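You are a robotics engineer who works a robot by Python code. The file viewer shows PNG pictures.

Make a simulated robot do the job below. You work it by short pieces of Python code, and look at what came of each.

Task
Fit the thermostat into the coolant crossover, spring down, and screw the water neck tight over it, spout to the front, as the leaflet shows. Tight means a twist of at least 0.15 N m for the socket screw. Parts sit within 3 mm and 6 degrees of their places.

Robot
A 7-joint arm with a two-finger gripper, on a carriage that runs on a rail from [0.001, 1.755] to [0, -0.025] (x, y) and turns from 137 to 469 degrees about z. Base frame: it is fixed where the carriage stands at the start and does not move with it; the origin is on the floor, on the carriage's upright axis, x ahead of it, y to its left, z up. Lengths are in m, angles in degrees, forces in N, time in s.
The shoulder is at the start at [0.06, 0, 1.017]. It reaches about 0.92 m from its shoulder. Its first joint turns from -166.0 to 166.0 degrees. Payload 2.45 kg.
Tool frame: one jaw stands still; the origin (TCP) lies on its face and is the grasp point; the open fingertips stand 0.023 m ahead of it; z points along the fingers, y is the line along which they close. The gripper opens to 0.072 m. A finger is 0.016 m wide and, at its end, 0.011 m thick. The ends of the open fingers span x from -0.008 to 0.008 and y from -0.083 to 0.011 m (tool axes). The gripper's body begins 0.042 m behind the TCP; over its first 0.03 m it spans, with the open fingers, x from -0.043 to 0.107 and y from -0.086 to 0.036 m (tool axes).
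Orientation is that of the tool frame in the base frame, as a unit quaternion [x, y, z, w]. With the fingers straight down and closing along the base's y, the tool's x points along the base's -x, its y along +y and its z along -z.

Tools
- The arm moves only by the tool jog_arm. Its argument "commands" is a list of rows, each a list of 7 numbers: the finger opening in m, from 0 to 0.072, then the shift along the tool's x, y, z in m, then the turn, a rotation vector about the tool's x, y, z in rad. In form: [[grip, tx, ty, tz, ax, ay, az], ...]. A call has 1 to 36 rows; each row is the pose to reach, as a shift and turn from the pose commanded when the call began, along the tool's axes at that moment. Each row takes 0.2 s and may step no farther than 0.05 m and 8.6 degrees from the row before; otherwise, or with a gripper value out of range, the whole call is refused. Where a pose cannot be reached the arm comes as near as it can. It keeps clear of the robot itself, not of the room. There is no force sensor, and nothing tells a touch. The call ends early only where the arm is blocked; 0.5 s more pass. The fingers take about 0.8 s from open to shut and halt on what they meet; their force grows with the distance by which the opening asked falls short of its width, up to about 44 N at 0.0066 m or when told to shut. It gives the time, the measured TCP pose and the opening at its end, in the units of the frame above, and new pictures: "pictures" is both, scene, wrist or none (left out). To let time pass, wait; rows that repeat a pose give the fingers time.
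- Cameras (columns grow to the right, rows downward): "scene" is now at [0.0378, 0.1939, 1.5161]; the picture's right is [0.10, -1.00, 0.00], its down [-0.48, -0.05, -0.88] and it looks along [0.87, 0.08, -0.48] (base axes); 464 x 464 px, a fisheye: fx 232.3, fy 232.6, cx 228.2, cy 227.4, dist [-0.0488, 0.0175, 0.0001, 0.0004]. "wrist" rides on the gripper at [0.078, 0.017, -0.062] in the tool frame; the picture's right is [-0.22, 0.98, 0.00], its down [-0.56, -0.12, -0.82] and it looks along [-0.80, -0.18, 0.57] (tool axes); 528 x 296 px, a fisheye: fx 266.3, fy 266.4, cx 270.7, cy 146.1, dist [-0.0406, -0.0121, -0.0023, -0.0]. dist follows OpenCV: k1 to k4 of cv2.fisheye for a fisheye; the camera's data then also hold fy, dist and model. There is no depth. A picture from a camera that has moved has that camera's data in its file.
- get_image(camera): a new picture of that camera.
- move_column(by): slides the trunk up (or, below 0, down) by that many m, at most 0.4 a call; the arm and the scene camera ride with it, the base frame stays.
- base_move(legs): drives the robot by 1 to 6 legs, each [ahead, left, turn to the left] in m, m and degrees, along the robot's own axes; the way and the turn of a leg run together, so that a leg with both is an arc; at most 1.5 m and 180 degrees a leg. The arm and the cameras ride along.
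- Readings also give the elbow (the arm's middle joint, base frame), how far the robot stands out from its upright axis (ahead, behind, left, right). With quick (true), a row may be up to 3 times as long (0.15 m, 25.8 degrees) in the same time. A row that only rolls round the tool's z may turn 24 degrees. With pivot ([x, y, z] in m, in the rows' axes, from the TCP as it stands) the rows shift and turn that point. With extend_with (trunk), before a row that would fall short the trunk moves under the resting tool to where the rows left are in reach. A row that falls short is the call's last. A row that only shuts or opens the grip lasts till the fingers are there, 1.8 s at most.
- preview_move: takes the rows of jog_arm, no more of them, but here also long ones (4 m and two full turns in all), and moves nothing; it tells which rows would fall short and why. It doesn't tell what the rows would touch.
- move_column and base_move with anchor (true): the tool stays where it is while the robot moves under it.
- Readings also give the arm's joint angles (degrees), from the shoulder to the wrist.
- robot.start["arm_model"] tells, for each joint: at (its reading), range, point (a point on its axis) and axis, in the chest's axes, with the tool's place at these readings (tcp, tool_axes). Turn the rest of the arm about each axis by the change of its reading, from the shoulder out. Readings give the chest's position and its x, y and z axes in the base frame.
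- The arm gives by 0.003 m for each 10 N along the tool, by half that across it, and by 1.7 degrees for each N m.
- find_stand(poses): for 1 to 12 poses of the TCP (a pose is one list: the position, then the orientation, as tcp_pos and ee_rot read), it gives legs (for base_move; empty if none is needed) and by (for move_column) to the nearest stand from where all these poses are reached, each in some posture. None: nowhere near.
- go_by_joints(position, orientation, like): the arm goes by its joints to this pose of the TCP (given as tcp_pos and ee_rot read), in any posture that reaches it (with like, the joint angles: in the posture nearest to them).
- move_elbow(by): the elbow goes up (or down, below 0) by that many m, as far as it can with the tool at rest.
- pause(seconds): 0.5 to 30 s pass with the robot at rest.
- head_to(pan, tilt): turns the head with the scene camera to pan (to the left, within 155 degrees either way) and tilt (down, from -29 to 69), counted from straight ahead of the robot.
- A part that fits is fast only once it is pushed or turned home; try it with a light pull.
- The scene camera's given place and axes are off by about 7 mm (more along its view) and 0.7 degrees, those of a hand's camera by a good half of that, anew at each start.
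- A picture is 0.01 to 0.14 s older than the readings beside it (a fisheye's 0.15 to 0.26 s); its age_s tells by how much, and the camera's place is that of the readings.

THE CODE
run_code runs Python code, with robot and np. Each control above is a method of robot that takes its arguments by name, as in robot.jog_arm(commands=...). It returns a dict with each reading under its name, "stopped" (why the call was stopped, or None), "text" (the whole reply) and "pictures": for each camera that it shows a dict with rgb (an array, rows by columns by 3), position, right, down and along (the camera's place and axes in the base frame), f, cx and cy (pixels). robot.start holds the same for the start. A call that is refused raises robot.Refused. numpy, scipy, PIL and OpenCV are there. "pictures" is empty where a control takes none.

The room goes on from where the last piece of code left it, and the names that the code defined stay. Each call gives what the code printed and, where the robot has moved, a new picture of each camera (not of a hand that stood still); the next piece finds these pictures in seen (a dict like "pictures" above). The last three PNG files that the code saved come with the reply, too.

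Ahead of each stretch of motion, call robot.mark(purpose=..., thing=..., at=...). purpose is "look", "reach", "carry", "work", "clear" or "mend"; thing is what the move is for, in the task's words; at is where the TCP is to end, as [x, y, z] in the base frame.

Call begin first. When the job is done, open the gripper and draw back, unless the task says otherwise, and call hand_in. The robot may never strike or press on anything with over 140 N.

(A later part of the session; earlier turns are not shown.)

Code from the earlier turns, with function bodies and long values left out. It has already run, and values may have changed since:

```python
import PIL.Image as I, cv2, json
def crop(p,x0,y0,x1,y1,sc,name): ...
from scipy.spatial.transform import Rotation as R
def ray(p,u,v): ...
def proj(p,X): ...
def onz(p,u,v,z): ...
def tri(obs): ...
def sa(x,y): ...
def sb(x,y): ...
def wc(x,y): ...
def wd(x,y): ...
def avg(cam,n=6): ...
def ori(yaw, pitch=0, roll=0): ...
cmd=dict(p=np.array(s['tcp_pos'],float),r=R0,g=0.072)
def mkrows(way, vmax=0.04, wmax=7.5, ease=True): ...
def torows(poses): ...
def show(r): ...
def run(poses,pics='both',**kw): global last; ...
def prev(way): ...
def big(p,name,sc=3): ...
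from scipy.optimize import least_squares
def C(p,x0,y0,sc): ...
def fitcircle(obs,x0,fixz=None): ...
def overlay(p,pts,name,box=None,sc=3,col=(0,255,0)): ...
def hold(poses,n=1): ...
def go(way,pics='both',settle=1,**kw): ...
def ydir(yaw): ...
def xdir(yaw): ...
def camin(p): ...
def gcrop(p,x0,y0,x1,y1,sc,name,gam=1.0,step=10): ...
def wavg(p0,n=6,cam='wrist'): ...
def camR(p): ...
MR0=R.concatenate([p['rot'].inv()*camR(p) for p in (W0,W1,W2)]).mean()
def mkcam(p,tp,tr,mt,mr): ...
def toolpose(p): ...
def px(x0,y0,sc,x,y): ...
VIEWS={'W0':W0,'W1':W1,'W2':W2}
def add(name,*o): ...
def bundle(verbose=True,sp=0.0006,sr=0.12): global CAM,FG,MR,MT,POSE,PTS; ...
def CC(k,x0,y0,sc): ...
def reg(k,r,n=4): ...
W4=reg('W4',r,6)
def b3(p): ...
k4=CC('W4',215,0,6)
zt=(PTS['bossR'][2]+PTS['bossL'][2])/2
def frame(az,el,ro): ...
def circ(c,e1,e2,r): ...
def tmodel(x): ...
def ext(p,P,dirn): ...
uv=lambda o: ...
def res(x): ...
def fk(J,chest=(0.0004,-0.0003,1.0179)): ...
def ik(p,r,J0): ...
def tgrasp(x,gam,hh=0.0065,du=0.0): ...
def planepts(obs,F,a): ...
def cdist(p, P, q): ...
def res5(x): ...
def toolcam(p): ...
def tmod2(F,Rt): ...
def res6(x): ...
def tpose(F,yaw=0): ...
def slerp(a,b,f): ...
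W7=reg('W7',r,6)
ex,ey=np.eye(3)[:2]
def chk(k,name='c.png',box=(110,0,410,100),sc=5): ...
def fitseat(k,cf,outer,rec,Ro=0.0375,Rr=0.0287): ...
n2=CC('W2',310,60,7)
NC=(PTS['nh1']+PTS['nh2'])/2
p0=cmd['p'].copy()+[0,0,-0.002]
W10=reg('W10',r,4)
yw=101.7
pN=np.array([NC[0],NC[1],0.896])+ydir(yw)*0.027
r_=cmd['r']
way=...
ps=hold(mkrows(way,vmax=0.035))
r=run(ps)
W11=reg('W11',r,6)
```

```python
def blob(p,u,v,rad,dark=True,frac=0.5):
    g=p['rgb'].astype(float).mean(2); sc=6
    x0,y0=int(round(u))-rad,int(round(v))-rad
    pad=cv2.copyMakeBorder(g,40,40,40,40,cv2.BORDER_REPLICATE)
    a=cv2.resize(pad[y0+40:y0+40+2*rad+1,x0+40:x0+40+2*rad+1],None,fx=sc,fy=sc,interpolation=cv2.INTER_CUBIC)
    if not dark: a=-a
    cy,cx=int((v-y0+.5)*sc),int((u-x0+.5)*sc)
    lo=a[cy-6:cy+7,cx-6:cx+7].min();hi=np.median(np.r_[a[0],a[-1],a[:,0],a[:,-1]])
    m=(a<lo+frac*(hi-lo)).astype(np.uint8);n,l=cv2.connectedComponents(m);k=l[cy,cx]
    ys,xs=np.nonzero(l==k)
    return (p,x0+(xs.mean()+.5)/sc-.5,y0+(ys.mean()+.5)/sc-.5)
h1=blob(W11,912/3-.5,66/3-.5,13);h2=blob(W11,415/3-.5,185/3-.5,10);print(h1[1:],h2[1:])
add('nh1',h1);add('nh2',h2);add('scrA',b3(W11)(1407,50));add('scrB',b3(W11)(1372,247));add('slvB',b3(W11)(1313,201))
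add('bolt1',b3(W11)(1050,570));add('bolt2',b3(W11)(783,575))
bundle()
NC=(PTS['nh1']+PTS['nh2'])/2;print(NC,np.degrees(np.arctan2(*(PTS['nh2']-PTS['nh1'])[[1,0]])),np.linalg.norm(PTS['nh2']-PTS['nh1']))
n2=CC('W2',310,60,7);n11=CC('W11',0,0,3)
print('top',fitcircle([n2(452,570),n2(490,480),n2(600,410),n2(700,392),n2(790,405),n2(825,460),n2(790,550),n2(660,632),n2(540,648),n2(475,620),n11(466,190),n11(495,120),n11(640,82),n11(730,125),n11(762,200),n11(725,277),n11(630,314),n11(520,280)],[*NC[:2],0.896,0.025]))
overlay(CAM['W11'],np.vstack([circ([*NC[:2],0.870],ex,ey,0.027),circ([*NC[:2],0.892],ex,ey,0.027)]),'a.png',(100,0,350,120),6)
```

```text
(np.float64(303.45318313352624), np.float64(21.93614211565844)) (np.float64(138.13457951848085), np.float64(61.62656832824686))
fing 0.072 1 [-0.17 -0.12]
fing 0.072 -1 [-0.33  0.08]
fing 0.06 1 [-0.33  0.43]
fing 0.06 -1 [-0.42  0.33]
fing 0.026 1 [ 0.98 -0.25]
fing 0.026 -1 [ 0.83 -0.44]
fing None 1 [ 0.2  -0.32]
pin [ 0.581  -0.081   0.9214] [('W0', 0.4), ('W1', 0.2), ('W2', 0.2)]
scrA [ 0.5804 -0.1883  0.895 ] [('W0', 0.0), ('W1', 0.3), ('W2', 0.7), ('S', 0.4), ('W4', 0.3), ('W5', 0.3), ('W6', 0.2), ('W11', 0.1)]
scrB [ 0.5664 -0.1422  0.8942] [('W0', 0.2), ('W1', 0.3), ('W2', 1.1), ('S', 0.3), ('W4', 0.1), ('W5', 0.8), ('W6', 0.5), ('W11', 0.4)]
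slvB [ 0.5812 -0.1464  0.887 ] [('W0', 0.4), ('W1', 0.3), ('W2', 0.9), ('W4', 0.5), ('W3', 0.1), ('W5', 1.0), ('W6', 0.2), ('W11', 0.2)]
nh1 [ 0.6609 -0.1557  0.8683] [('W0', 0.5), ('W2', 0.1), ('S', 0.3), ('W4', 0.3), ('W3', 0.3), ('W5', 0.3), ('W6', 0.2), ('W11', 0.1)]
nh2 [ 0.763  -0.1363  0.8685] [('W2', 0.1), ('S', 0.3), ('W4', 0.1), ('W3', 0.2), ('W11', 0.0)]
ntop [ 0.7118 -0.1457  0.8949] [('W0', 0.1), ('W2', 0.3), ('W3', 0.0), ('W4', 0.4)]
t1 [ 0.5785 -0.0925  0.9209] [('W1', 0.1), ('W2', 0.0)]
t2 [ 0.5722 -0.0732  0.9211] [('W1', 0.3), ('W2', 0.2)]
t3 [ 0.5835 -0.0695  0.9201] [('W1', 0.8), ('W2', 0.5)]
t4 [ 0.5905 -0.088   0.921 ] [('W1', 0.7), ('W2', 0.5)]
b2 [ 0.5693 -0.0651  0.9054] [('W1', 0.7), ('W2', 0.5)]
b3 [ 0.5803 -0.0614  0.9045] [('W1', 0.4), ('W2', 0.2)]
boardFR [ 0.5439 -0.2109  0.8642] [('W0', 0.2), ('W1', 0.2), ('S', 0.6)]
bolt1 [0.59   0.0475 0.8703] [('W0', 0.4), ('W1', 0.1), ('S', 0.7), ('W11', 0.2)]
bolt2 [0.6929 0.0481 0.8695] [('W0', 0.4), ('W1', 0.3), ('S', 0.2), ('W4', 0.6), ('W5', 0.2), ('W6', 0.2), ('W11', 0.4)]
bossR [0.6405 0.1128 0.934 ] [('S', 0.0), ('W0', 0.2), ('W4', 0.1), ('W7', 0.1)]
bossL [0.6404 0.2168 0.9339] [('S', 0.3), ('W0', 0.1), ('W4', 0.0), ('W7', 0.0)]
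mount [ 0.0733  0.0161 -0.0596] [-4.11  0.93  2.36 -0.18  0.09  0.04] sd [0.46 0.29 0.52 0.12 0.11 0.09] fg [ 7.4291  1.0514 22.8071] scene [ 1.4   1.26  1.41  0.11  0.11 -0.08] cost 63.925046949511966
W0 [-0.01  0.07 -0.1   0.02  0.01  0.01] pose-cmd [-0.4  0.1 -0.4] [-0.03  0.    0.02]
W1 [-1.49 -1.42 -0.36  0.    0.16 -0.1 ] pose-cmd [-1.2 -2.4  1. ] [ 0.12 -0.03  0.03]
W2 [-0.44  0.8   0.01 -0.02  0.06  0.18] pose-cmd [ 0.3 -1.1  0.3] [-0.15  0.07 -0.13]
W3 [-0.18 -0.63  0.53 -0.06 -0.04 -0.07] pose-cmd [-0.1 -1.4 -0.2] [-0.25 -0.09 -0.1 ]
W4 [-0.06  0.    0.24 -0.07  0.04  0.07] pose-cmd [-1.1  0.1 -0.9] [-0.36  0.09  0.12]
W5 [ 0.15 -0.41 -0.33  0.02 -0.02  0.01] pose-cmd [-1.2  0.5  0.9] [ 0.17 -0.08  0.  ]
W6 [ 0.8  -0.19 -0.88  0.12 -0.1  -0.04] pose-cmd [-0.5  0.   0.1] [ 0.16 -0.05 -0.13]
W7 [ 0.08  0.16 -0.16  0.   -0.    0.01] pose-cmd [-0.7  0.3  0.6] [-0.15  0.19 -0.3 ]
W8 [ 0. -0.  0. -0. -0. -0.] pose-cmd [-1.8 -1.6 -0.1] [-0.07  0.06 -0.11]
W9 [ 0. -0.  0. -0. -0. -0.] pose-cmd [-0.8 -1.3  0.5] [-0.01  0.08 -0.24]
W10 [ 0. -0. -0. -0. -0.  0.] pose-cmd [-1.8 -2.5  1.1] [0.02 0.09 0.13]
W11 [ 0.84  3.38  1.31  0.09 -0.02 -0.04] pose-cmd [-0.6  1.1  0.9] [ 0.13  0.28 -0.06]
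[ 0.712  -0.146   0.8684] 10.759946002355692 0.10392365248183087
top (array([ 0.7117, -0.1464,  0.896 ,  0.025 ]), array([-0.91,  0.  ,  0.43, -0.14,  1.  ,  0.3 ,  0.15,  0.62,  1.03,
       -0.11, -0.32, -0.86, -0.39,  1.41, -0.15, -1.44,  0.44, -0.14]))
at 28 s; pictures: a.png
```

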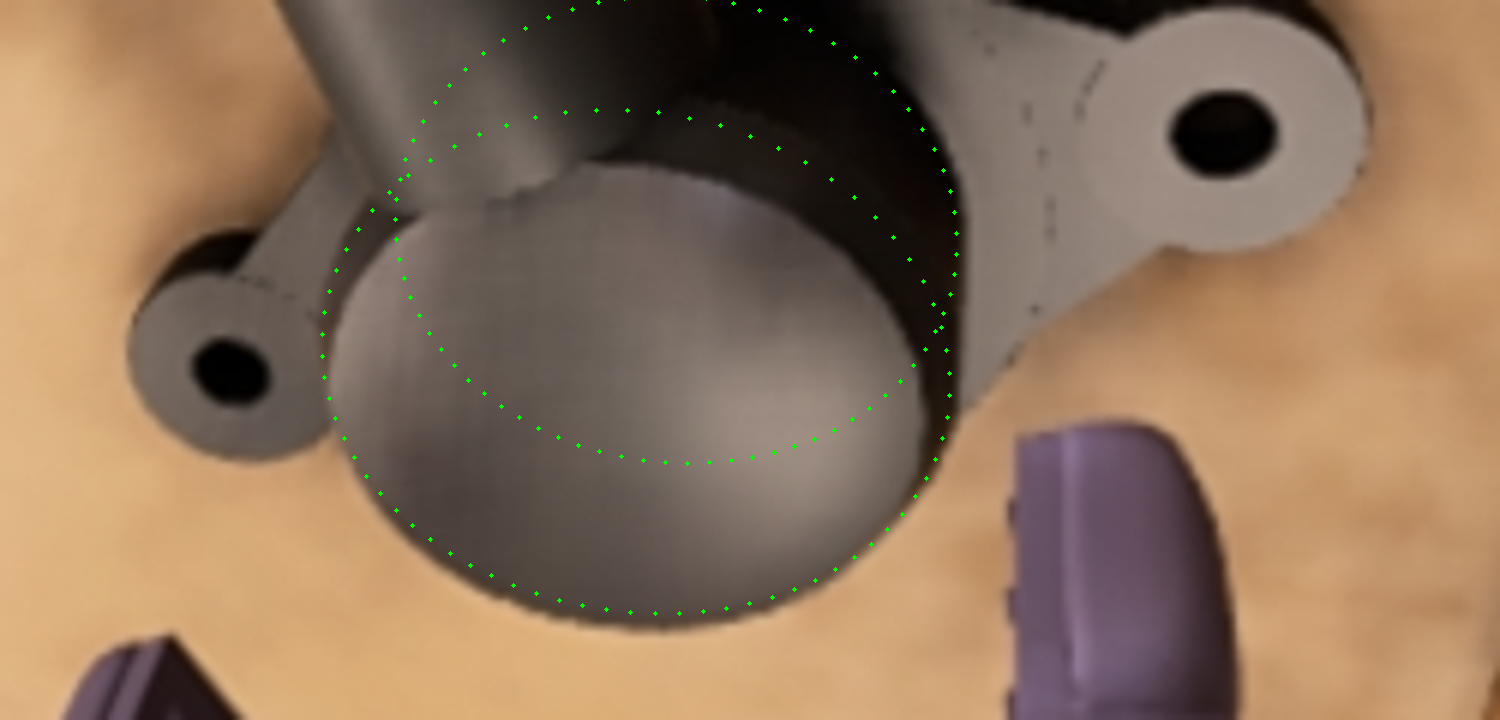

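```python
A=[];b=[]
for k,p in VIEWS.items():
    print(k,'cam in tcp',(p['rot'].inv().apply(p['position']-p['tcp'])*1e3).round(1),'cam in cmd',(p['cmdr'].inv().apply(p['position']-p['cmdp'])*1e3).round(1),'tcp-cmd',((p['tcp']-p['cmdp'])*1e3).round(1),'rot tcp-cmd',np.degrees((p['rot']*p['cmdr'].inv()).as_rotvec()).round(2),'cam-cmd',np.degrees((camR(p)*MR0.inv()*p['cmdr'].inv()).as_rotvec()).round(2))
    A.append(np.c_[p['rot'].as_matrix(),np.eye(3)]);b.append(p['position']-p['tcp'])
A=np.vstack(A);b=np.concatenate(b);x=np.linalg.lstsq(A,b,rcond=None)[0];print(x*1e3,np.std(A@x-b)*1e3)
x=np.linalg.lstsq(A[:,:3],b,rcond=None)[0];print(x*1e3,np.std(A[:,:3]@x-b)*1e3)
```

```text
W0 cam in tcp [ 78.8  14.4 -62.1] cam in cmd [ 78.5  14.8 -61.7] tcp-cmd [ 0.3  0.4 -0.4] rot tcp-cmd [0. 0. 0.] cam-cmd [-0.11 -0.01  0.03]
W1 cam in tcp [ 76.2  16.  -61.5] cam in cmd [ 76.6  14.3 -62.9] tcp-cmd [-0.4 -1.3  1.7] rot tcp-cmd [ 0.09 -0.24  0.13] cam-cmd [ 0.14 -0.14  0.12]
W2 cam in tcp [ 77.4  15.  -62.4] cam in cmd [ 75.4  15.6 -62.4] tcp-cmd [ 0.8 -1.9  0.1] rot tcp-cmd [-0.09  0.07 -0.3 ] cam-cmd [-0.16 -0.04 -0.32]
W3 cam in tcp [ 76.8  16.5 -62.5] cam in cmd [ 76.5  15.7 -61.3] tcp-cmd [-0.7 -0.7 -1. ] rot tcp-cmd [-0.16 -0.03 -0.04] cam-cmd [-0.23 -0.06 -0.02]
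W4 cam in tcp [ 76.7  14.1 -62.4] cam in cmd [ 78.1  14.9 -61. ] tcp-cmd [-1.4  0.6 -1.3] rot tcp-cmd [-0.34  0.    0.11] cam-cmd [-0.23  0.11 -0.02]
W5 cam in tcp [ 77.6  16.3 -61.4] cam in cmd [ 79.6  15.7 -62.4] tcp-cmd [-1.3  0.4  1.6] rot tcp-cmd [ 0.13 -0.04  0.05] cam-cmd [ 0.17 -0.1  -0.07]
W6 cam in tcp [ 77.7  16.  -62.9] cam in cmd [ 79.   15.1 -62.9] tcp-cmd [-1.4 -0.3  0.6] rot tcp-cmd [ 0.06  0.03 -0.04] cam-cmd [ 0.03  0.08 -0.13]
W7 cam in tcp [ 76.8  15.2 -61.4] cam in cmd [ 77.   15.8 -63. ] tcp-cmd [-1.3  0.   0.8] rot tcp-cmd [-0.16  0.22 -0.39] cam-cmd [-0.14  0.17 -0.22]
W8 cam in tcp [ 78.6  15.7 -64.5] cam in cmd [ 79.1  17.5 -64.2] tcp-cmd [-1.5 -0.4 -0.7] rot tcp-cmd [-0.06  0.05 -0.18] cam-cmd [-0.07  0.07 -0.04]
W9 cam in tcp [ 77.   18.1 -63.1] cam in cmd [ 77.9  17.8 -63.7] tcp-cmd [ 0.6 -1.1 -0.1] rot tcp-cmd [ 0.01  0.13 -0.16] cam-cmd [-0.03  0.02 -0.32]
W10 cam in tcp [ 79.   17.7 -64.5] cam in cmd [ 79.6  18.1 -65.5] tcp-cmd [-0.5 -1.1  0.4] rot tcp-cmd [-0.02  0.04  0.11] cam-cmd [0.07 0.14 0.15]
W11 cam in tcp [ 80.   15.4 -61.4] cam in cmd [ 80.8  16.8 -61.2] tcp-cmd [-1.6 -1.  -0.1] rot tcp-cmd [0.06 0.25 0.07] cam-cmd [ 0.03  0.35 -0.1 ]
[ 77.8649  16.6899 -61.4764   0.1945  -1.4809   0.9165] 0.8837162961752932
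[ 77.7128  15.8555 -62.5066] 1.048266521928721
at 28 s; pictures: none, as the robot has not moved
```

```python
MTr=np.array([0.0779,0.0167,-0.0615]);CB=np.array([0.0002,-0.0015,0.0009]);CMDB=np.array([-0.0007,-0.0005,0.0001])
MR0=R.concatenate([p['rot'].inv()*camR(p) for p in VIEWS.values()]).mean()
MT0=MTr.copy()
def toolpose(p,usecmd=True):
    r1=camR(p)*MR0.inv(); r=R.concatenate([r1,p['rot']]).mean()
    a=p['tcp'];b=p['position']-CB-r.apply(MTr)
    if usecmd and not p.get('contact'): return (a+b+p['cmdp']+CMDB)/3,r
    return (a+b)/2,r
bundle(sp=0.0005,sr=0.1)
```

```text
fing 0.072 1 [-0.17 -0.04]
fing 0.072 -1 [-0.38  0.11]
fing 0.06 1 [-0.36  0.49]
fing 0.06 -1 [-0.49  0.33]
fing 0.026 1 [ 0.82 -0.26]
fing 0.026 -1 [ 0.66 -0.52]
fing None 1 [-0.03 -0.41]
pin [ 0.5807 -0.081   0.9212] [('W0', 0.4), ('W1', 0.2), ('W2', 0.2)]
scrA [ 0.5801 -0.1883  0.8947] [('W0', 0.1), ('W1', 0.4), ('W2', 0.7), ('S', 0.4), ('W4', 0.3), ('W5', 0.4), ('W6', 0.2), ('W11', 0.1)]
scrB [ 0.5661 -0.1421  0.8939] [('W0', 0.2), ('W1', 0.3), ('W2', 1.0), ('S', 0.3), ('W4', 0.1), ('W5', 0.7), ('W6', 0.5), ('W11', 0.4)]
slvB [ 0.5809 -0.1463  0.8868] [('W0', 0.4), ('W1', 0.3), ('W2', 0.9), ('W4', 0.4), ('W3', 0.2), ('W5', 1.1), ('W6', 0.2), ('W11', 0.1)]
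nh1 [ 0.6607 -0.1558  0.8679] [('W0', 0.5), ('W2', 0.1), ('S', 0.3), ('W4', 0.3), ('W3', 0.3), ('W5', 0.3), ('W6', 0.1), ('W11', 0.1)]
nh2 [ 0.763  -0.1364  0.8681] [('W2', 0.2), ('S', 0.3), ('W4', 0.2), ('W3', 0.3), ('W11', 0.1)]
ntop [ 0.7117 -0.1458  0.8947] [('W0', 0.1), ('W2', 0.3), ('W3', 0.1), ('W4', 0.4)]
t1 [ 0.5782 -0.0925  0.9207] [('W1', 0.1), ('W2', 0.0)]
t2 [ 0.5719 -0.0732  0.9209] [('W1', 0.3), ('W2', 0.2)]
t3 [ 0.5832 -0.0695  0.9199] [('W1', 0.8), ('W2', 0.5)]
t4 [ 0.5902 -0.088   0.9208] [('W1', 0.7), ('W2', 0.5)]
b2 [ 0.5691 -0.0651  0.9051] [('W1', 0.8), ('W2', 0.5)]
b3 [ 0.5801 -0.0613  0.9042] [('W1', 0.3), ('W2', 0.2)]
boardFR [ 0.5437 -0.2108  0.8638] [('W0', 0.2), ('W1', 0.2), ('S', 0.6)]
bolt1 [0.5899 0.0476 0.87  ] [('W0', 0.3), ('W1', 0.1), ('S', 0.8), ('W11', 0.2)]
bolt2 [0.693  0.0481 0.8692] [('W0', 0.4), ('W1', 0.3), ('S', 0.2), ('W4', 0.6), ('W5', 0.1), ('W6', 0.3), ('W11', 0.4)]
bossR [0.6406 0.1127 0.9338] [('S', 0.0), ('W0', 0.2), ('W4', 0.1), ('W7', 0.1)]
bossL [0.6407 0.2169 0.9337] [('S', 0.3), ('W0', 0.0), ('W4', 0.1), ('W7', 0.0)]
mount [ 0.0733  0.0162 -0.0598] [-4.59 -0.55  1.73 -0.13  0.08  0.06] sd [0.41 0.26 0.48 0.11 0.09 0.08] fg [ 7.4125  1.0631 22.8868] scene [ 1.24  1.32  1.49  0.11  0.12 -0.02] cost 61.16489024422862
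W0 [-0.07  0.12 -0.14  0.02  0.02  0.01] pose-cmd [-0.5 -0.1 -0.5] [-0.05  0.02  0.04]
W1 [-1.36 -1.56 -0.21 -0.02  0.11 -0.09] pose-cmd [-1.4 -2.4  0.6] [ 0.08 -0.08  0.05]
W2 [ 0.17  0.25  0.11 -0.02  0.04  0.17] pose-cmd [-0.1 -1.   0.2] [-0.15  0.07 -0.13]
W3 [ 0.13 -0.66  0.36 -0.05 -0.04 -0.06] pose-cmd [-0.6 -1.2 -0.2] [-0.25 -0.06 -0.07]
W4 [-0.18  0.02 -0.05 -0.04  0.03  0.06] pose-cmd [-1.  -0.1 -0.9] [-0.35  0.09  0.12]
W5 [-0.07 -0.1  -0.21  0.01 -0.   -0.  ] pose-cmd [-1.2  0.3  0.6] [ 0.15 -0.06  0.01]
W6 [ 0.54 -0.06 -0.8   0.11 -0.08 -0.05] pose-cmd [-0.5 -0.1 -0.2] [ 0.14 -0.02 -0.11]
W7 [ 0.14  0.29  0.02  0.   -0.    0.01] pose-cmd [-0.7  0.2  0.5] [-0.17  0.19 -0.29]
W8 [ 0.  0.  0. -0. -0.  0.] pose-cmd [-1.  -0.7 -0.1] [-0.07  0.04 -0.11]
W9 [-0.  0. -0.  0. -0. -0.] pose-cmd [-0.3 -0.5  0.3] [-0.01  0.05 -0.24]
W10 [ 0. -0.  0.  0. -0. -0.] pose-cmd [-1.  -1.3  0.7] [0.02 0.07 0.13]
W11 [ 0.22  1.98  1.08  0.08  0.   -0.03] pose-cmd [-0.6  1.   0.7] [ 0.13  0.28 -0.04]
at 28 s; pictures: none, as the robot has not moved
```

```python
NC=(PTS['nh1']+PTS['nh2'])/2; yw=90+np.degrees(np.arctan2(*(PTS['nh2']-PTS['nh1'])[[1,0]]));print(NC,yw)
off=POSE['W11'][0]-cmd['p']
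pN=np.array([NC[0],NC[1],0.8955])+ydir(yw)*0.027-off*0.7
robot.mark(purpose="reach",thing="water neck",at=list(pN))
rg=ori(yw)
ps=mkrows([(pN+ydir(yw)*0.005+[0,0,0.02],rg,0.066),(pN+ydir(yw)*0.004,rg,0.066)],vmax=0.014)
ps+=[(pN+ydir(yw)*0.0015,rg,0.059),(pN,rg,0),(pN,rg,0),(pN,rg,0)]
r=run(ps,'none')
if 0.048<r['width']<0.058:
    robot.mark(purpose="carry",thing="water neck",at=[0.64,0.193,0.968])
    r=run(hold([(pN+[0,0,z],rg,0) for z in (0.004,0.013,0.022)]))
W12=reg('W12',r,6);big(W12,'a.png')
```

```text
[ 0.7119 -0.1461  0.868 ] 100.70703857757054
t 29.9 tcp [0.6846, -0.1518, 0.8952] ypr [100.87   0.     0.  ] w 0.0553 J [39.5, 67.1, 58.7, 69.2, -80.7, 85.5, -108.0] stopped None | err mm [-1.1  0.1  0.2]
t 31.1 tcp [0.6838, -0.1538, 0.9181] ypr [100.87  -0.09   0.07] w 0.0553 J [39.4, 65.2, 58.7, 68.4, -79.5, 87.3, -109.8] stopped None | err mm [-1.9 -1.9  1.1]
at 31 s; pictures: scene, wrist, a.png
```

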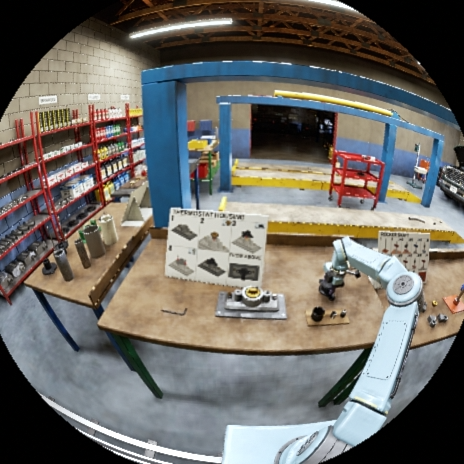

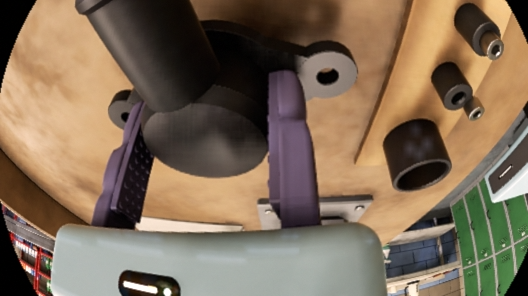

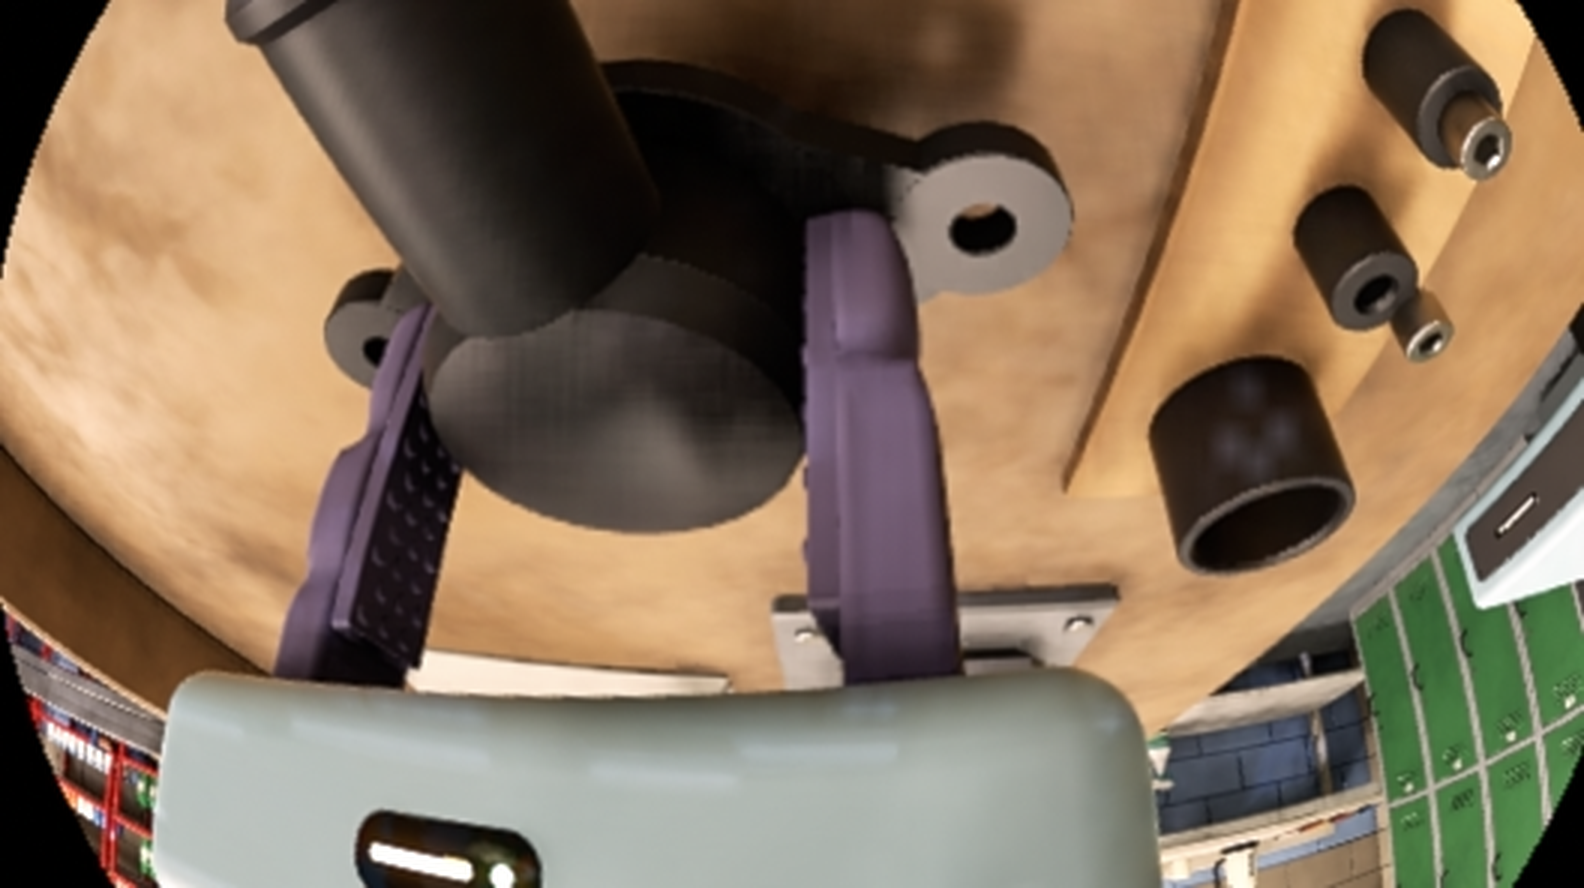

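```python
tc=toolcam(W12)
def nmod(c,Rn):
    X,Y,Z=Rn.as_matrix().T  # Y along the ears, Z up
    return dict(h1=circ(c+Y*0.052,X,Y,0.0045),h2=circ(c-Y*0.052,X,Y,0.0045),e1=circ(c+Y*0.052,X,Y,0.0136),e2=circ(c-Y*0.052,X,Y,0.0136),top=circ(c+Z*0.0275,X,Y,0.025))
Rn0=R.from_quat([0,1,0,0]);c0=np.array([0,-0.0277,0.0275])
overlay(tc,np.vstack([v[::2] for v in nmod(c0,Rn0).values()]),'a.png',(100,30,370,190),5.5)
ims=[gcrop(W12,100,80,150,135,10,None,.7),gcrop(W12,295,35,365,105,10,None,.8)]
o=I.new('RGB',(1200,700));o.paste(ims[0],(0,0));o.paste(ims[1],(500,0));o.save('b.png')
```

```text
at 31 s; pictures: a.png, b.png
```

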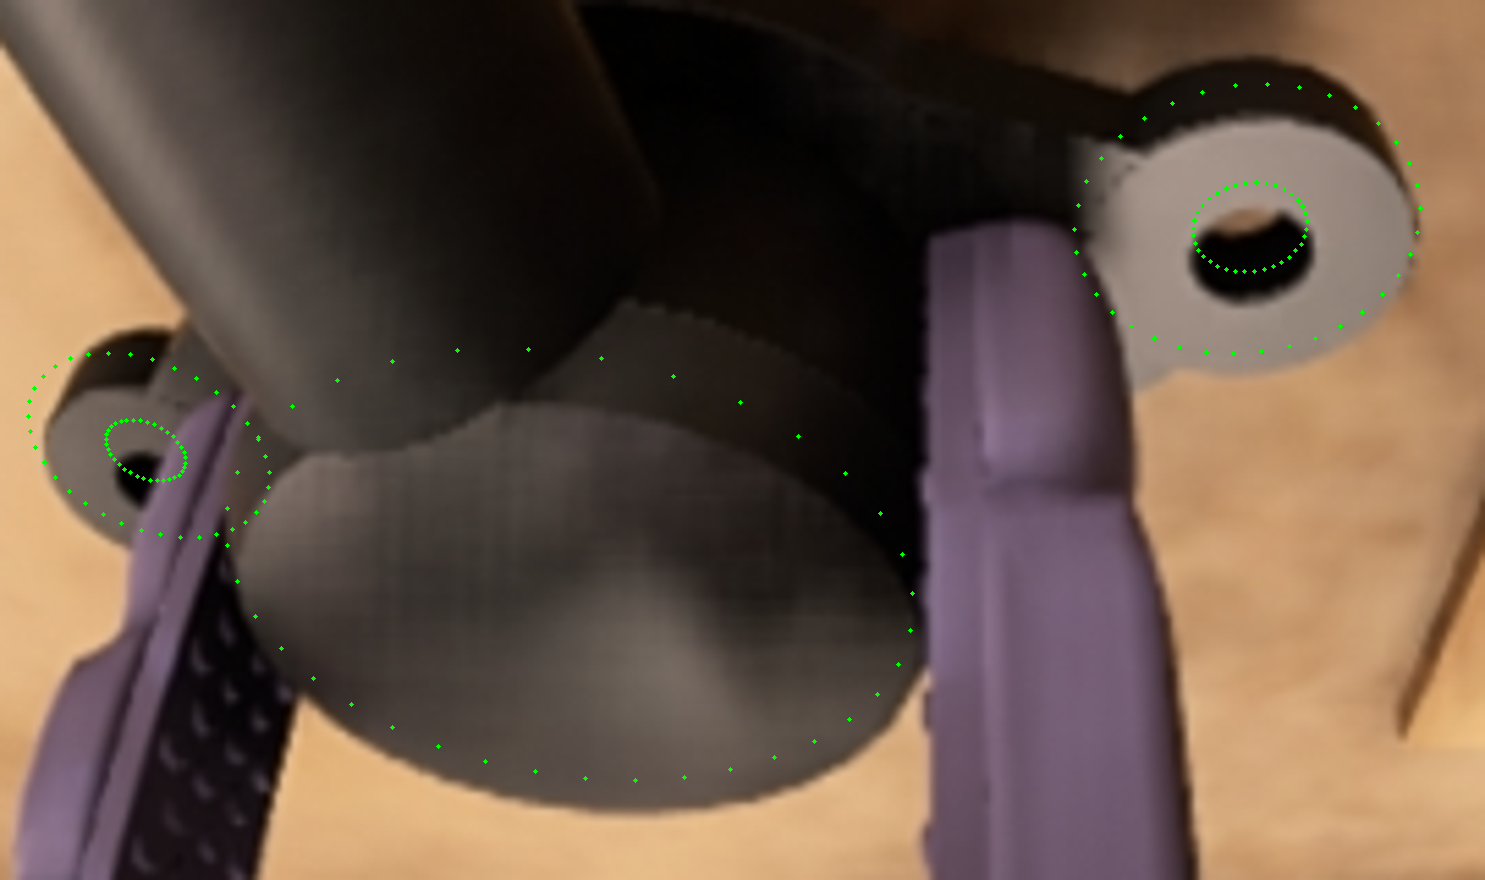

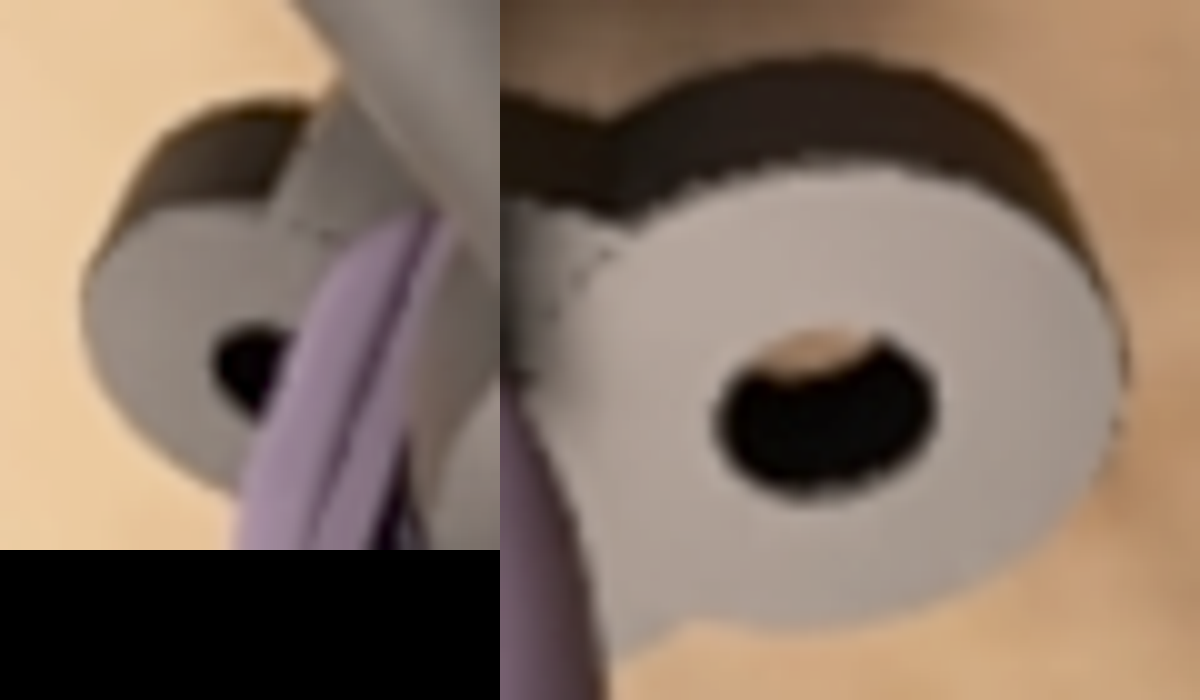

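```python
def nmod(c,Rn,g):
    X,Y,Z=Rn.as_matrix().T
    return dict(h1=circ(c+Y*g[0],X,Y,g[1]),h2=circ(c-Y*g[0],X,Y,g[1]),e1=circ(c+Y*g[0],X,Y,g[2]),e2=circ(c-Y*g[0],X,Y,g[2]),top=circ(c+Z*g[3],X,Y,g[4]),e1b=circ(c+Y*g[0]-Z*g[5],X,Y,g[2]),e2b=circ(c-Y*g[0]-Z*g[5],X,Y,g[2]))
P12=dict(h1=[px(295,35,10,x-500,y) for x,y in [(713,425),(745,365),(830,328),(910,345),(940,402),(905,468),(815,503),(742,480)]],
 e1=[px(295,35,10,x-500,y) for x,y in [(650,222),(740,173),(860,158),(980,182),(1075,255),(1122,370),(1100,480),(1020,570),(900,625),(790,635),(720,627)]],
 e1b=[px(295,35,10,x-500,y) for x,y in [(650,98),(730,62),(830,50),(940,72),(1030,140)]],
 h2=[px(100,80,10,x,y) for x,y in [(211,362),(228,330),(265,322),(230,402)]],
 e2=[px(100,80,10,x,y) for x,y in [(82,310),(100,240),(160,201),(240,200),(105,390),(160,455),(225,493)]],
 e2b=[px(100,80,10,x,y) for x,y in [(160,135),(215,103),(280,98)]],
 top=[px(100,30,5.5,x,y) for x,y in [(236,560),(265,490),(540,403),(660,418),(800,475),(890,560),(915,690),(850,760),(750,800),(630,813),(480,793),(350,735),(262,640)]])
P11=dict(h1=[px(100,0,6,x,y) for x,y in [(1170,137),(1190,100),(1228,90),(1265,103),(1279,130),(1262,165),(1222,179),(1185,166)]],
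 e1=[px(100,0,6,x,y) for x,y in [(1135,35),(1220,6),(1310,30),(1368,120),(1335,205),(1230,251),(1175,247)]],
 h2=[px(100,0,6,x,y) for x,y in [(192,368),(222,339),(258,350),(272,380),(245,407),(205,395)]],
 e2=[px(100,0,6,x,y) for x,y in [(128,355),(150,295),(205,270),(150,415),(240,461),(315,445)]],
 top=[px(100,0,6,x,y) for x,y in [(332,380),(365,262),(650,163),(780,205),(880,295),(924,410),(850,555),(660,628),(500,590),(385,500)]])
def nres(cam,c,Rn,g,P):
    m=nmod(c,Rn,g);return np.array([cdist(cam,m[k],q) for k in P for q in P[k]])
Rw0=R.from_euler('z',yw,degrees=True)
def rs(x):
    g=x[:6]*1e-3
    a=nres(tc,c0+x[6:9]*1e-3,R.from_rotvec(np.radians(x[9:12]))*Rn0,g,P12)
    b=nres(CAM['W11'],NC+x[12:15]*1e-3,R.from_euler('z',yw+x[15],degrees=True),g,P11)
    return np.r_[a/.3,b/.3,(x[0]-52.05)/0.1,x[7]/0.7]
o=least_squares(rs,np.r_[52,4.5,13.6,27.5,25,7,np.zeros(10)]);print(o.x.round(2),np.std(o.fun*.3).round(2));print(np.sqrt(np.diag(np.linalg.inv(o.jac.T@o.jac))).round(2))
NG=o.x[:6]*1e-3;cN=c0+o.x[6:9]*1e-3;RN=R.from_rotvec(np.radians(o.x[9:12]))*Rn0
overlay(tc,np.vstack([v[::2] for v in nmod(cN,RN,NG).values()]),'a.png',(100,30,370,190),5.5)
```

```text
[52.05  4.88 13.34 28.   24.92  8.29 -2.62 -0.09 -1.27  0.19 -0.31 -0.69
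  0.01  0.1  -0.48 -0.07] 0.42
[0.1  0.04 0.05 0.09 0.07 0.13 0.17 0.09 0.19 0.07 0.14 0.07 0.08 0.18
 0.28 0.06]
at 31 s; pictures: a.png
```

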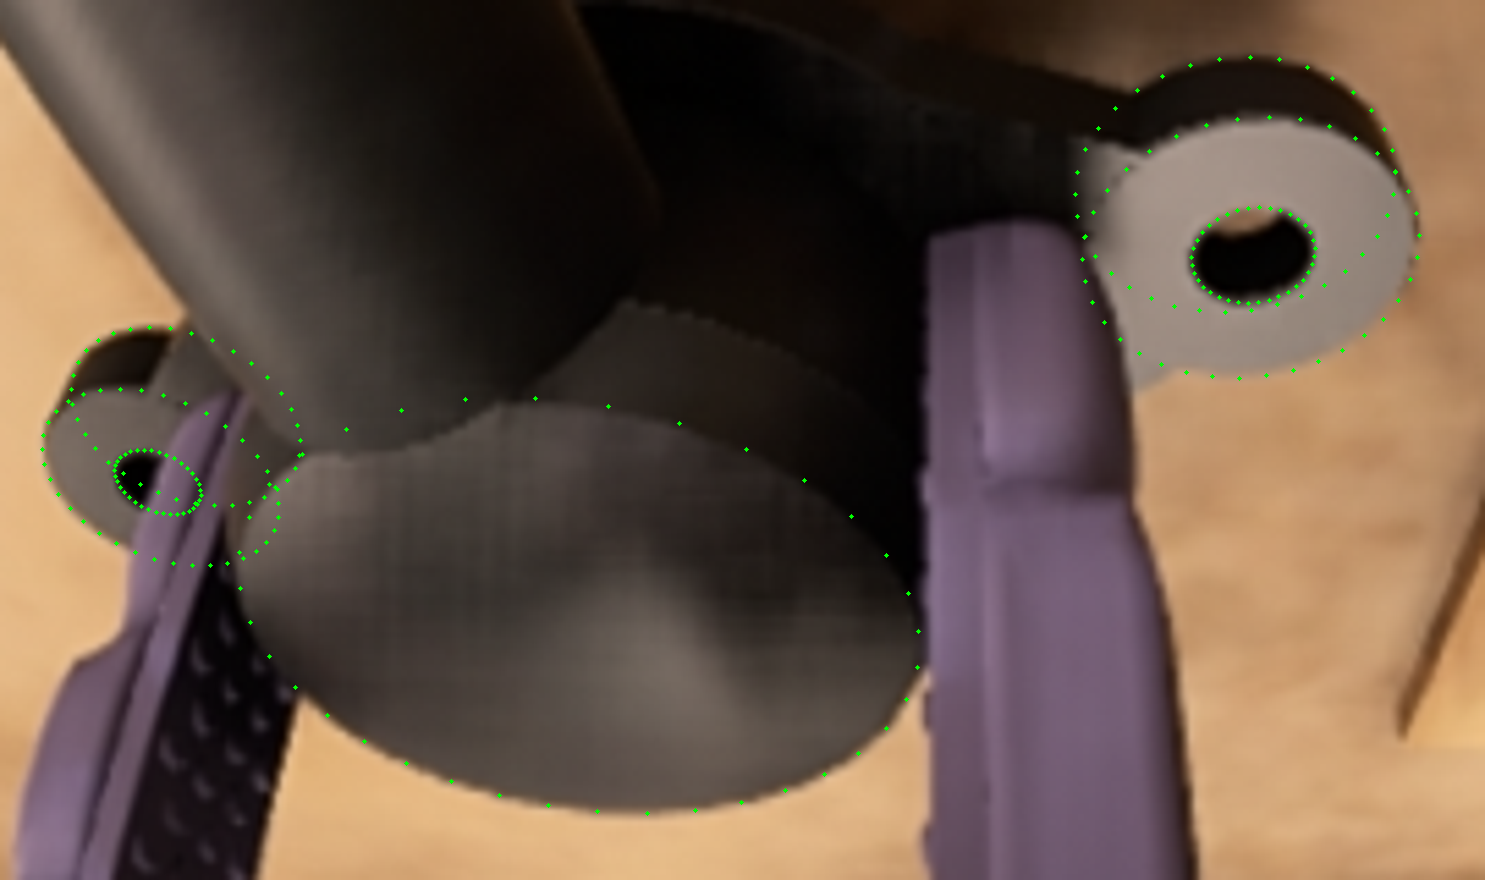

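```python
SEAT=(PTS['bossR']+PTS['bossL'])/2; d=PTS['bossL']-PTS['bossR'];cy=np.degrees(np.arctan2(d[1],d[0]))-90;print(SEAT,cy)
def npose(c,yaw):
    r=R.from_euler('z',yaw,degrees=True)*RN.inv(); return np.array(c)-r.apply(cN),r
pS,rS=npose(SEAT+[0,0,0.0082],cy);pS=pS-CMDB
robot.mark(purpose="carry",thing="water neck",at=list(pS))
r_=cmd['r']
way=[(cmd['p']+[-0.003,0.035,0.05],slerp(r_,rS,0.12),0),(np.array([0.655,0.02,1.003]),slerp(r_,rS,0.55),0),(pS+[0,-0.02,0.034],rS,0),(pS+[0,0,0.028],rS,0)]
ps=mkrows(way,vmax=0.03,wmax=7)
ps+=[(pS+[0,0,z],rS,0) for z in (0.02,0.012,0.007,0.007)]
print(len(ps),robot.preview_move(commands=torows(ps))['text'])
r=run(ps[:-4],'none')
if r['width']>0.05 and not r['stopped']: r=run(ps[-4:])
W13=reg('W13',r,6);big(W13,'a.png')
```

```text
[0.6406 0.1648 0.9337] -0.05816159941831245
21 every row is in reach
t 35.0 tcp [0.6379, 0.1908, 0.9964] ypr [-0.57  0.23  0.11] w 0.0553 J [9.3, 53.7, 55.9, 74.0, -69.5, 88.4, 21.2] stopped None | err mm [-1.3 -2.3  0.2]
t 36.1 tcp [0.6384, 0.1927, 0.9757] ypr [-0.57  0.23  0.11] w 0.0553 J [9.3, 55.0, 55.3, 75.6, -69.6, 85.5, 23.2] stopped None | err mm [-0.8 -0.4  0.5]
at 36 s; pictures: scene, wrist, a.png
```

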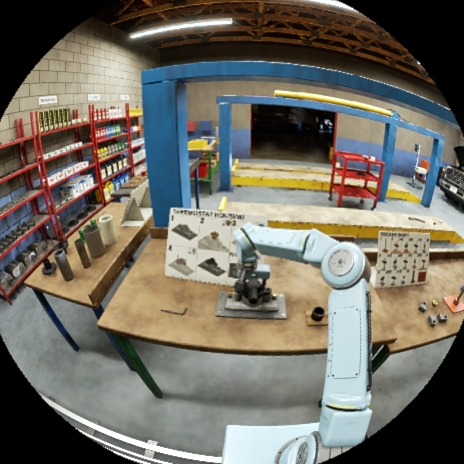

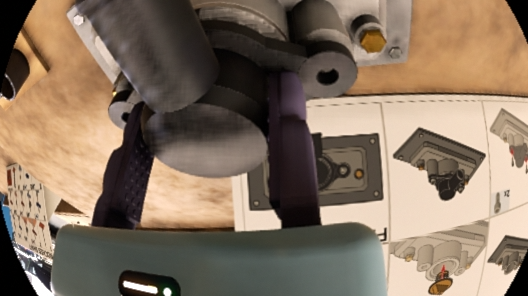

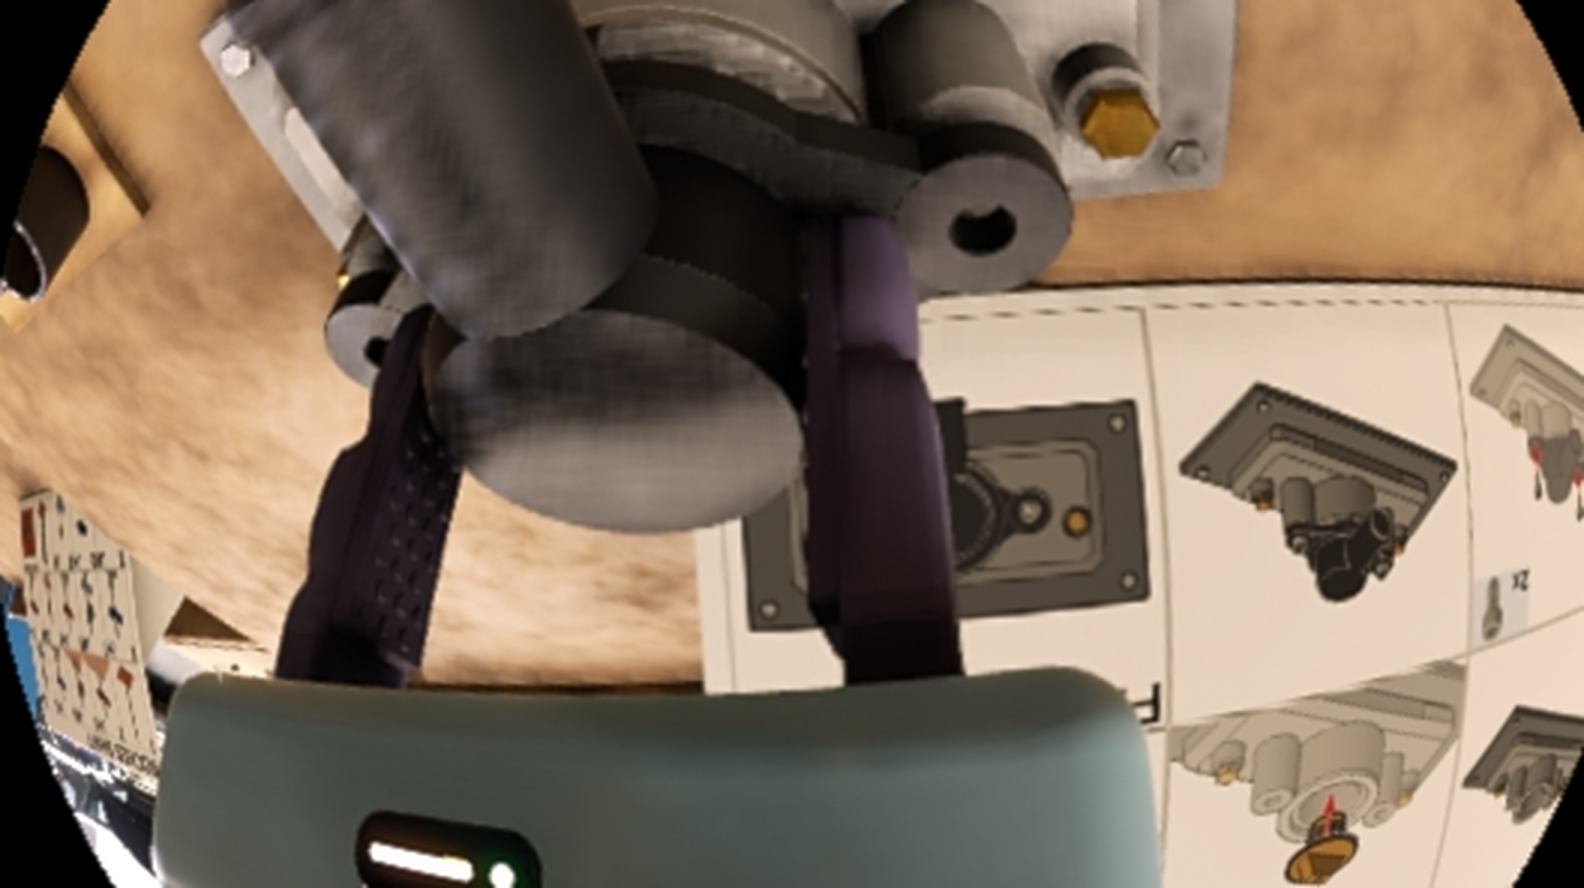

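```python
def xover(k):
    return np.vstack([circ(SEAT,ex,ey,0.038),circ(PTS['bossR'],ex,ey,0.0136)[::2],circ(PTS['bossL'],ex,ey,0.0136)[::2],circ(PTS['bossL']-[0,0,0.02],ex,ey,0.0136)[::2],PTS['bolt1'][None]])
G13=dict(CAM['W13']);G13['rgb']=((W13['rgb']/255.)**0.7*255).astype(np.uint8)
overlay(G13,xover('W13'),'a.png',(190,0,420,110),6.5)
overlay(G13,xover('W13'),'b.png',(55,0,165,135),7)
tp,tr=POSE['W13'];print(tp+tr.apply(cN)-SEAT,(tr*RN).as_euler('xyz',degrees=True))
print(proj(CAM['W13'],PTS['bolt1'])*3+1.5)
gcrop(W4,420,10,470,70,12,'c.png')
```

```text
[-0.      0.0005  0.0156] [-0.0737 -0.0162  0.1002]
[[236.9412  61.7187]]
at 36 s; pictures: a.png, b.png, c.png
```

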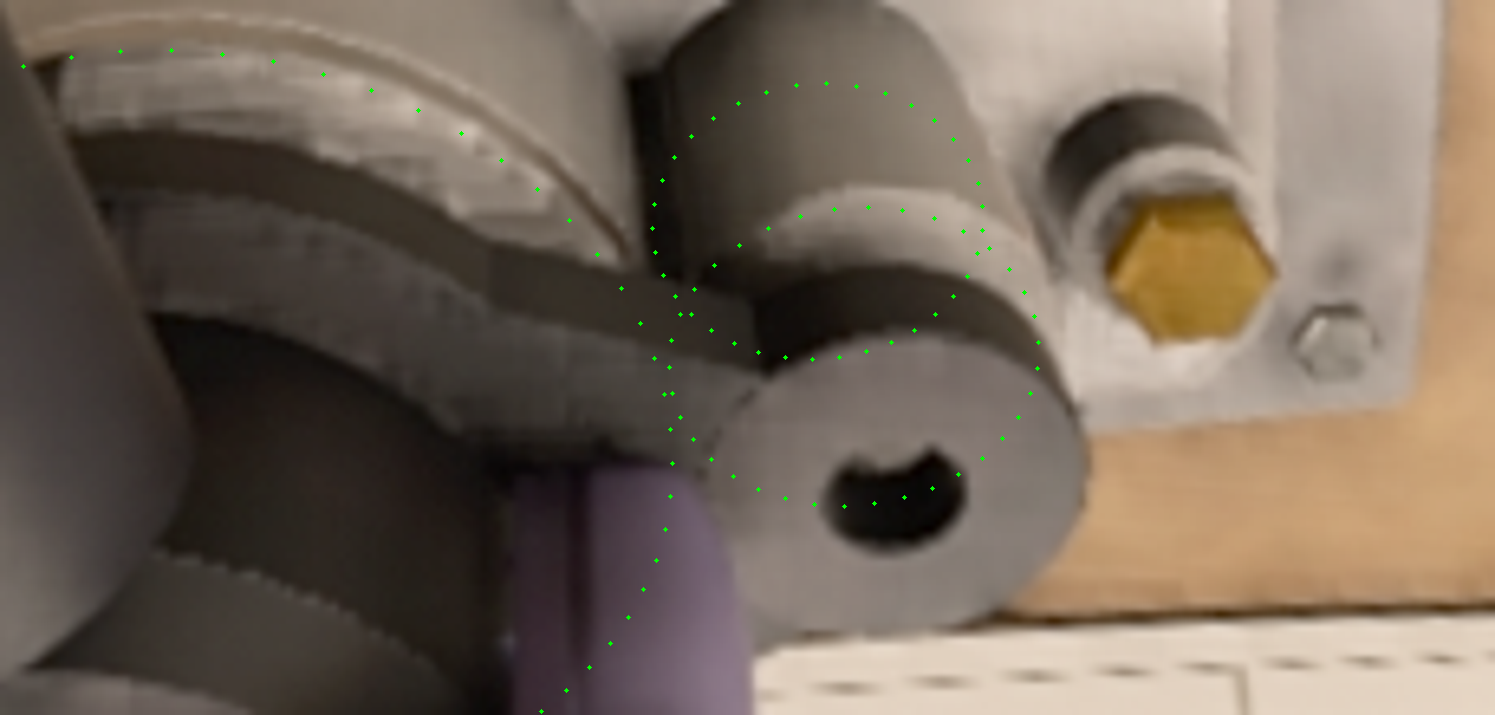

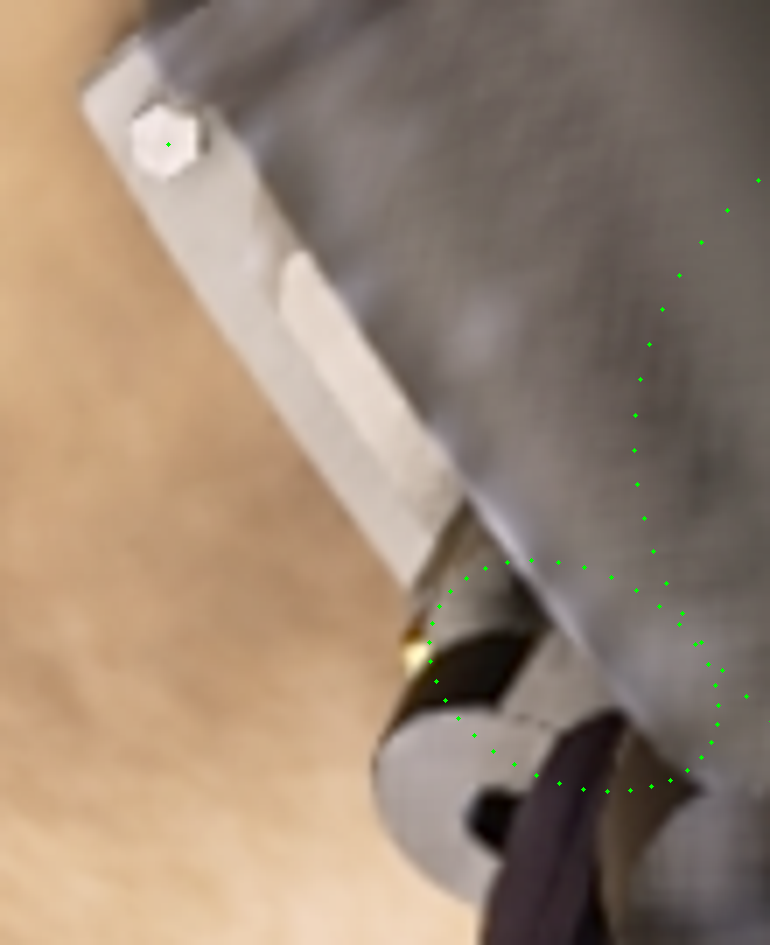

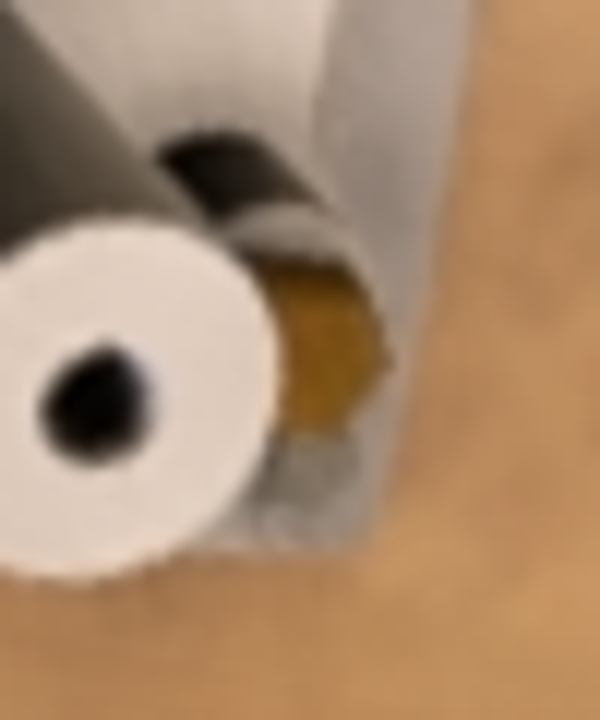

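```python
def sil(cam,c,r,z0,z1,side):
    o=cam['position'];d=c[:2]-o[:2];D=np.linalg.norm(d);a=np.arctan2(d[1],d[0])+side*(np.pi/2+np.arcsin(r/D))
    p=c[:2]+r*np.array([np.cos(a),np.sin(a)])
    return np.array([[*p,z] for z in np.linspace(z0,z1,20)])
def ldist(cam,P,q):
    A=proj(cam,P)[:-1];D=proj(cam,P)[1:]-A;t=np.clip(((q-A)*D).sum(1)/(D*D).sum(1),0,1);E=q-(A+D*t[:,None]);i=np.argmin((E*E).sum(1))
    return (D[i,0]*E[i,1]-D[i,1]*E[i,0])/np.linalg.norm(D[i])
cam=CAM['W13']
fa=lambda x,y:px(190,0,6.5,x,y);fb=lambda x,y:px(55,0,7,x,y)
def rs(x):
    d=x[:3]*1e-3;Rz=R.from_euler('z',x[3],degrees=True);T=lambda P:SEAT+d+Rz.apply(P-SEAT)
    rb=0.0136
    o=[cdist(cam,circ(T(SEAT),ex,ey,0.038),fa(*q)) for q in [(65,62),(200,48),(350,70),(450,112),(540,175),(615,255)]]
    o+=[cdist(cam,circ(T(PTS['bossL']),ex,ey,rb),fa(*q)) for q in [(765,230),(800,203),(880,186),(960,200),(1020,240),(1055,295)]]
    o+=[ldist(cam,sil(cam,T(PTS['bossL']),rb,0.88,0.94,1),fa(*q)) for q in [(955,72),(1000,163)]]
    o+=[ldist(cam,sil(cam,T(PTS['bossL']),rb,0.88,0.94,-1),fa(*q)) for q in [(663,90),(672,190)]]
    o+=[ldist(cam,sil(cam,T(PTS['bossR']),rb,0.88,0.94,-1),fb(*q)) for q in [(465,503),(420,583)]]
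    o+=list(proj(cam,T(PTS['bolt1']))[0]-fb(165,141))
    return np.r_[np.array(o)/0.4,x[:3]/1.5,x[3]/0.3]
o=least_squares(rs,np.zeros(4));print(o.x,(o.fun*.4).round(1),np.sqrt(np.diag(np.linalg.inv(o.jac.T@o.jac))).round(2))
print('neck - seat',tp+tr.apply(cN)-SEAT-o.x[:3]*1e-3)
print(fitcircle([k4(357,320),k4(400,247),k4(475,226),k4(560,255),k4(593,330),k4(555,397),k4(470,418),k4(390,390)],[.64,.113,0.934,.013],0.9338))
k4=CC('W4',215,0,6)
print(fitcircle([k4(357,320),k4(400,247),k4(475,226),k4(560,255),k4(593,330),k4(555,397),k4(470,418),k4(390,390)],[.64,.113,0.934,.013],0.9338))
print('outer',fitcircle([k4(590,280),k4(640,140),k4(780,30),k4(940,3),k4(1110,70),k4(1183,200),k4(1150,365),k4(1040,470),k4(850,512),k4(680,460)],[.64,.166,zt,.028],0.9338))
```

```text
[-2.3738  1.4212  3.347   0.3411] [-3.  -1.8 -0.6 -0.4 -0.5 -0.4  0.1  1.4  1.4  1.   0.2 -0.4 -0.1 -0.3
 -2.4 -1.6  2.2  2.3 -1.7  0.5 -0.6  0.4  0.9  0.5] [0.14 0.07 0.28 0.09]
neck - seat [ 0.0023 -0.0009  0.0123]
(array([0.6406, 0.1131, 2.072 , 0.0142]), array([-0.25,  0.41,  0.15, -0.3 , -0.37,  0.65, -0.05, -0.24]))
(array([0.6406, 0.1131, 2.072 , 0.0142]), array([-0.25,  0.41,  0.15, -0.3 , -0.37,  0.65, -0.05, -0.24]))
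outer (array([0.6414, 0.1649, 0.9353, 0.0381]), array([ 0.09, -0.1 , -0.11,  0.02,  0.27, -0.24, -0.1 ,  0.42, -0.49,
        0.26]))
at 36 s; pictures: none, as the robot has not moved
```

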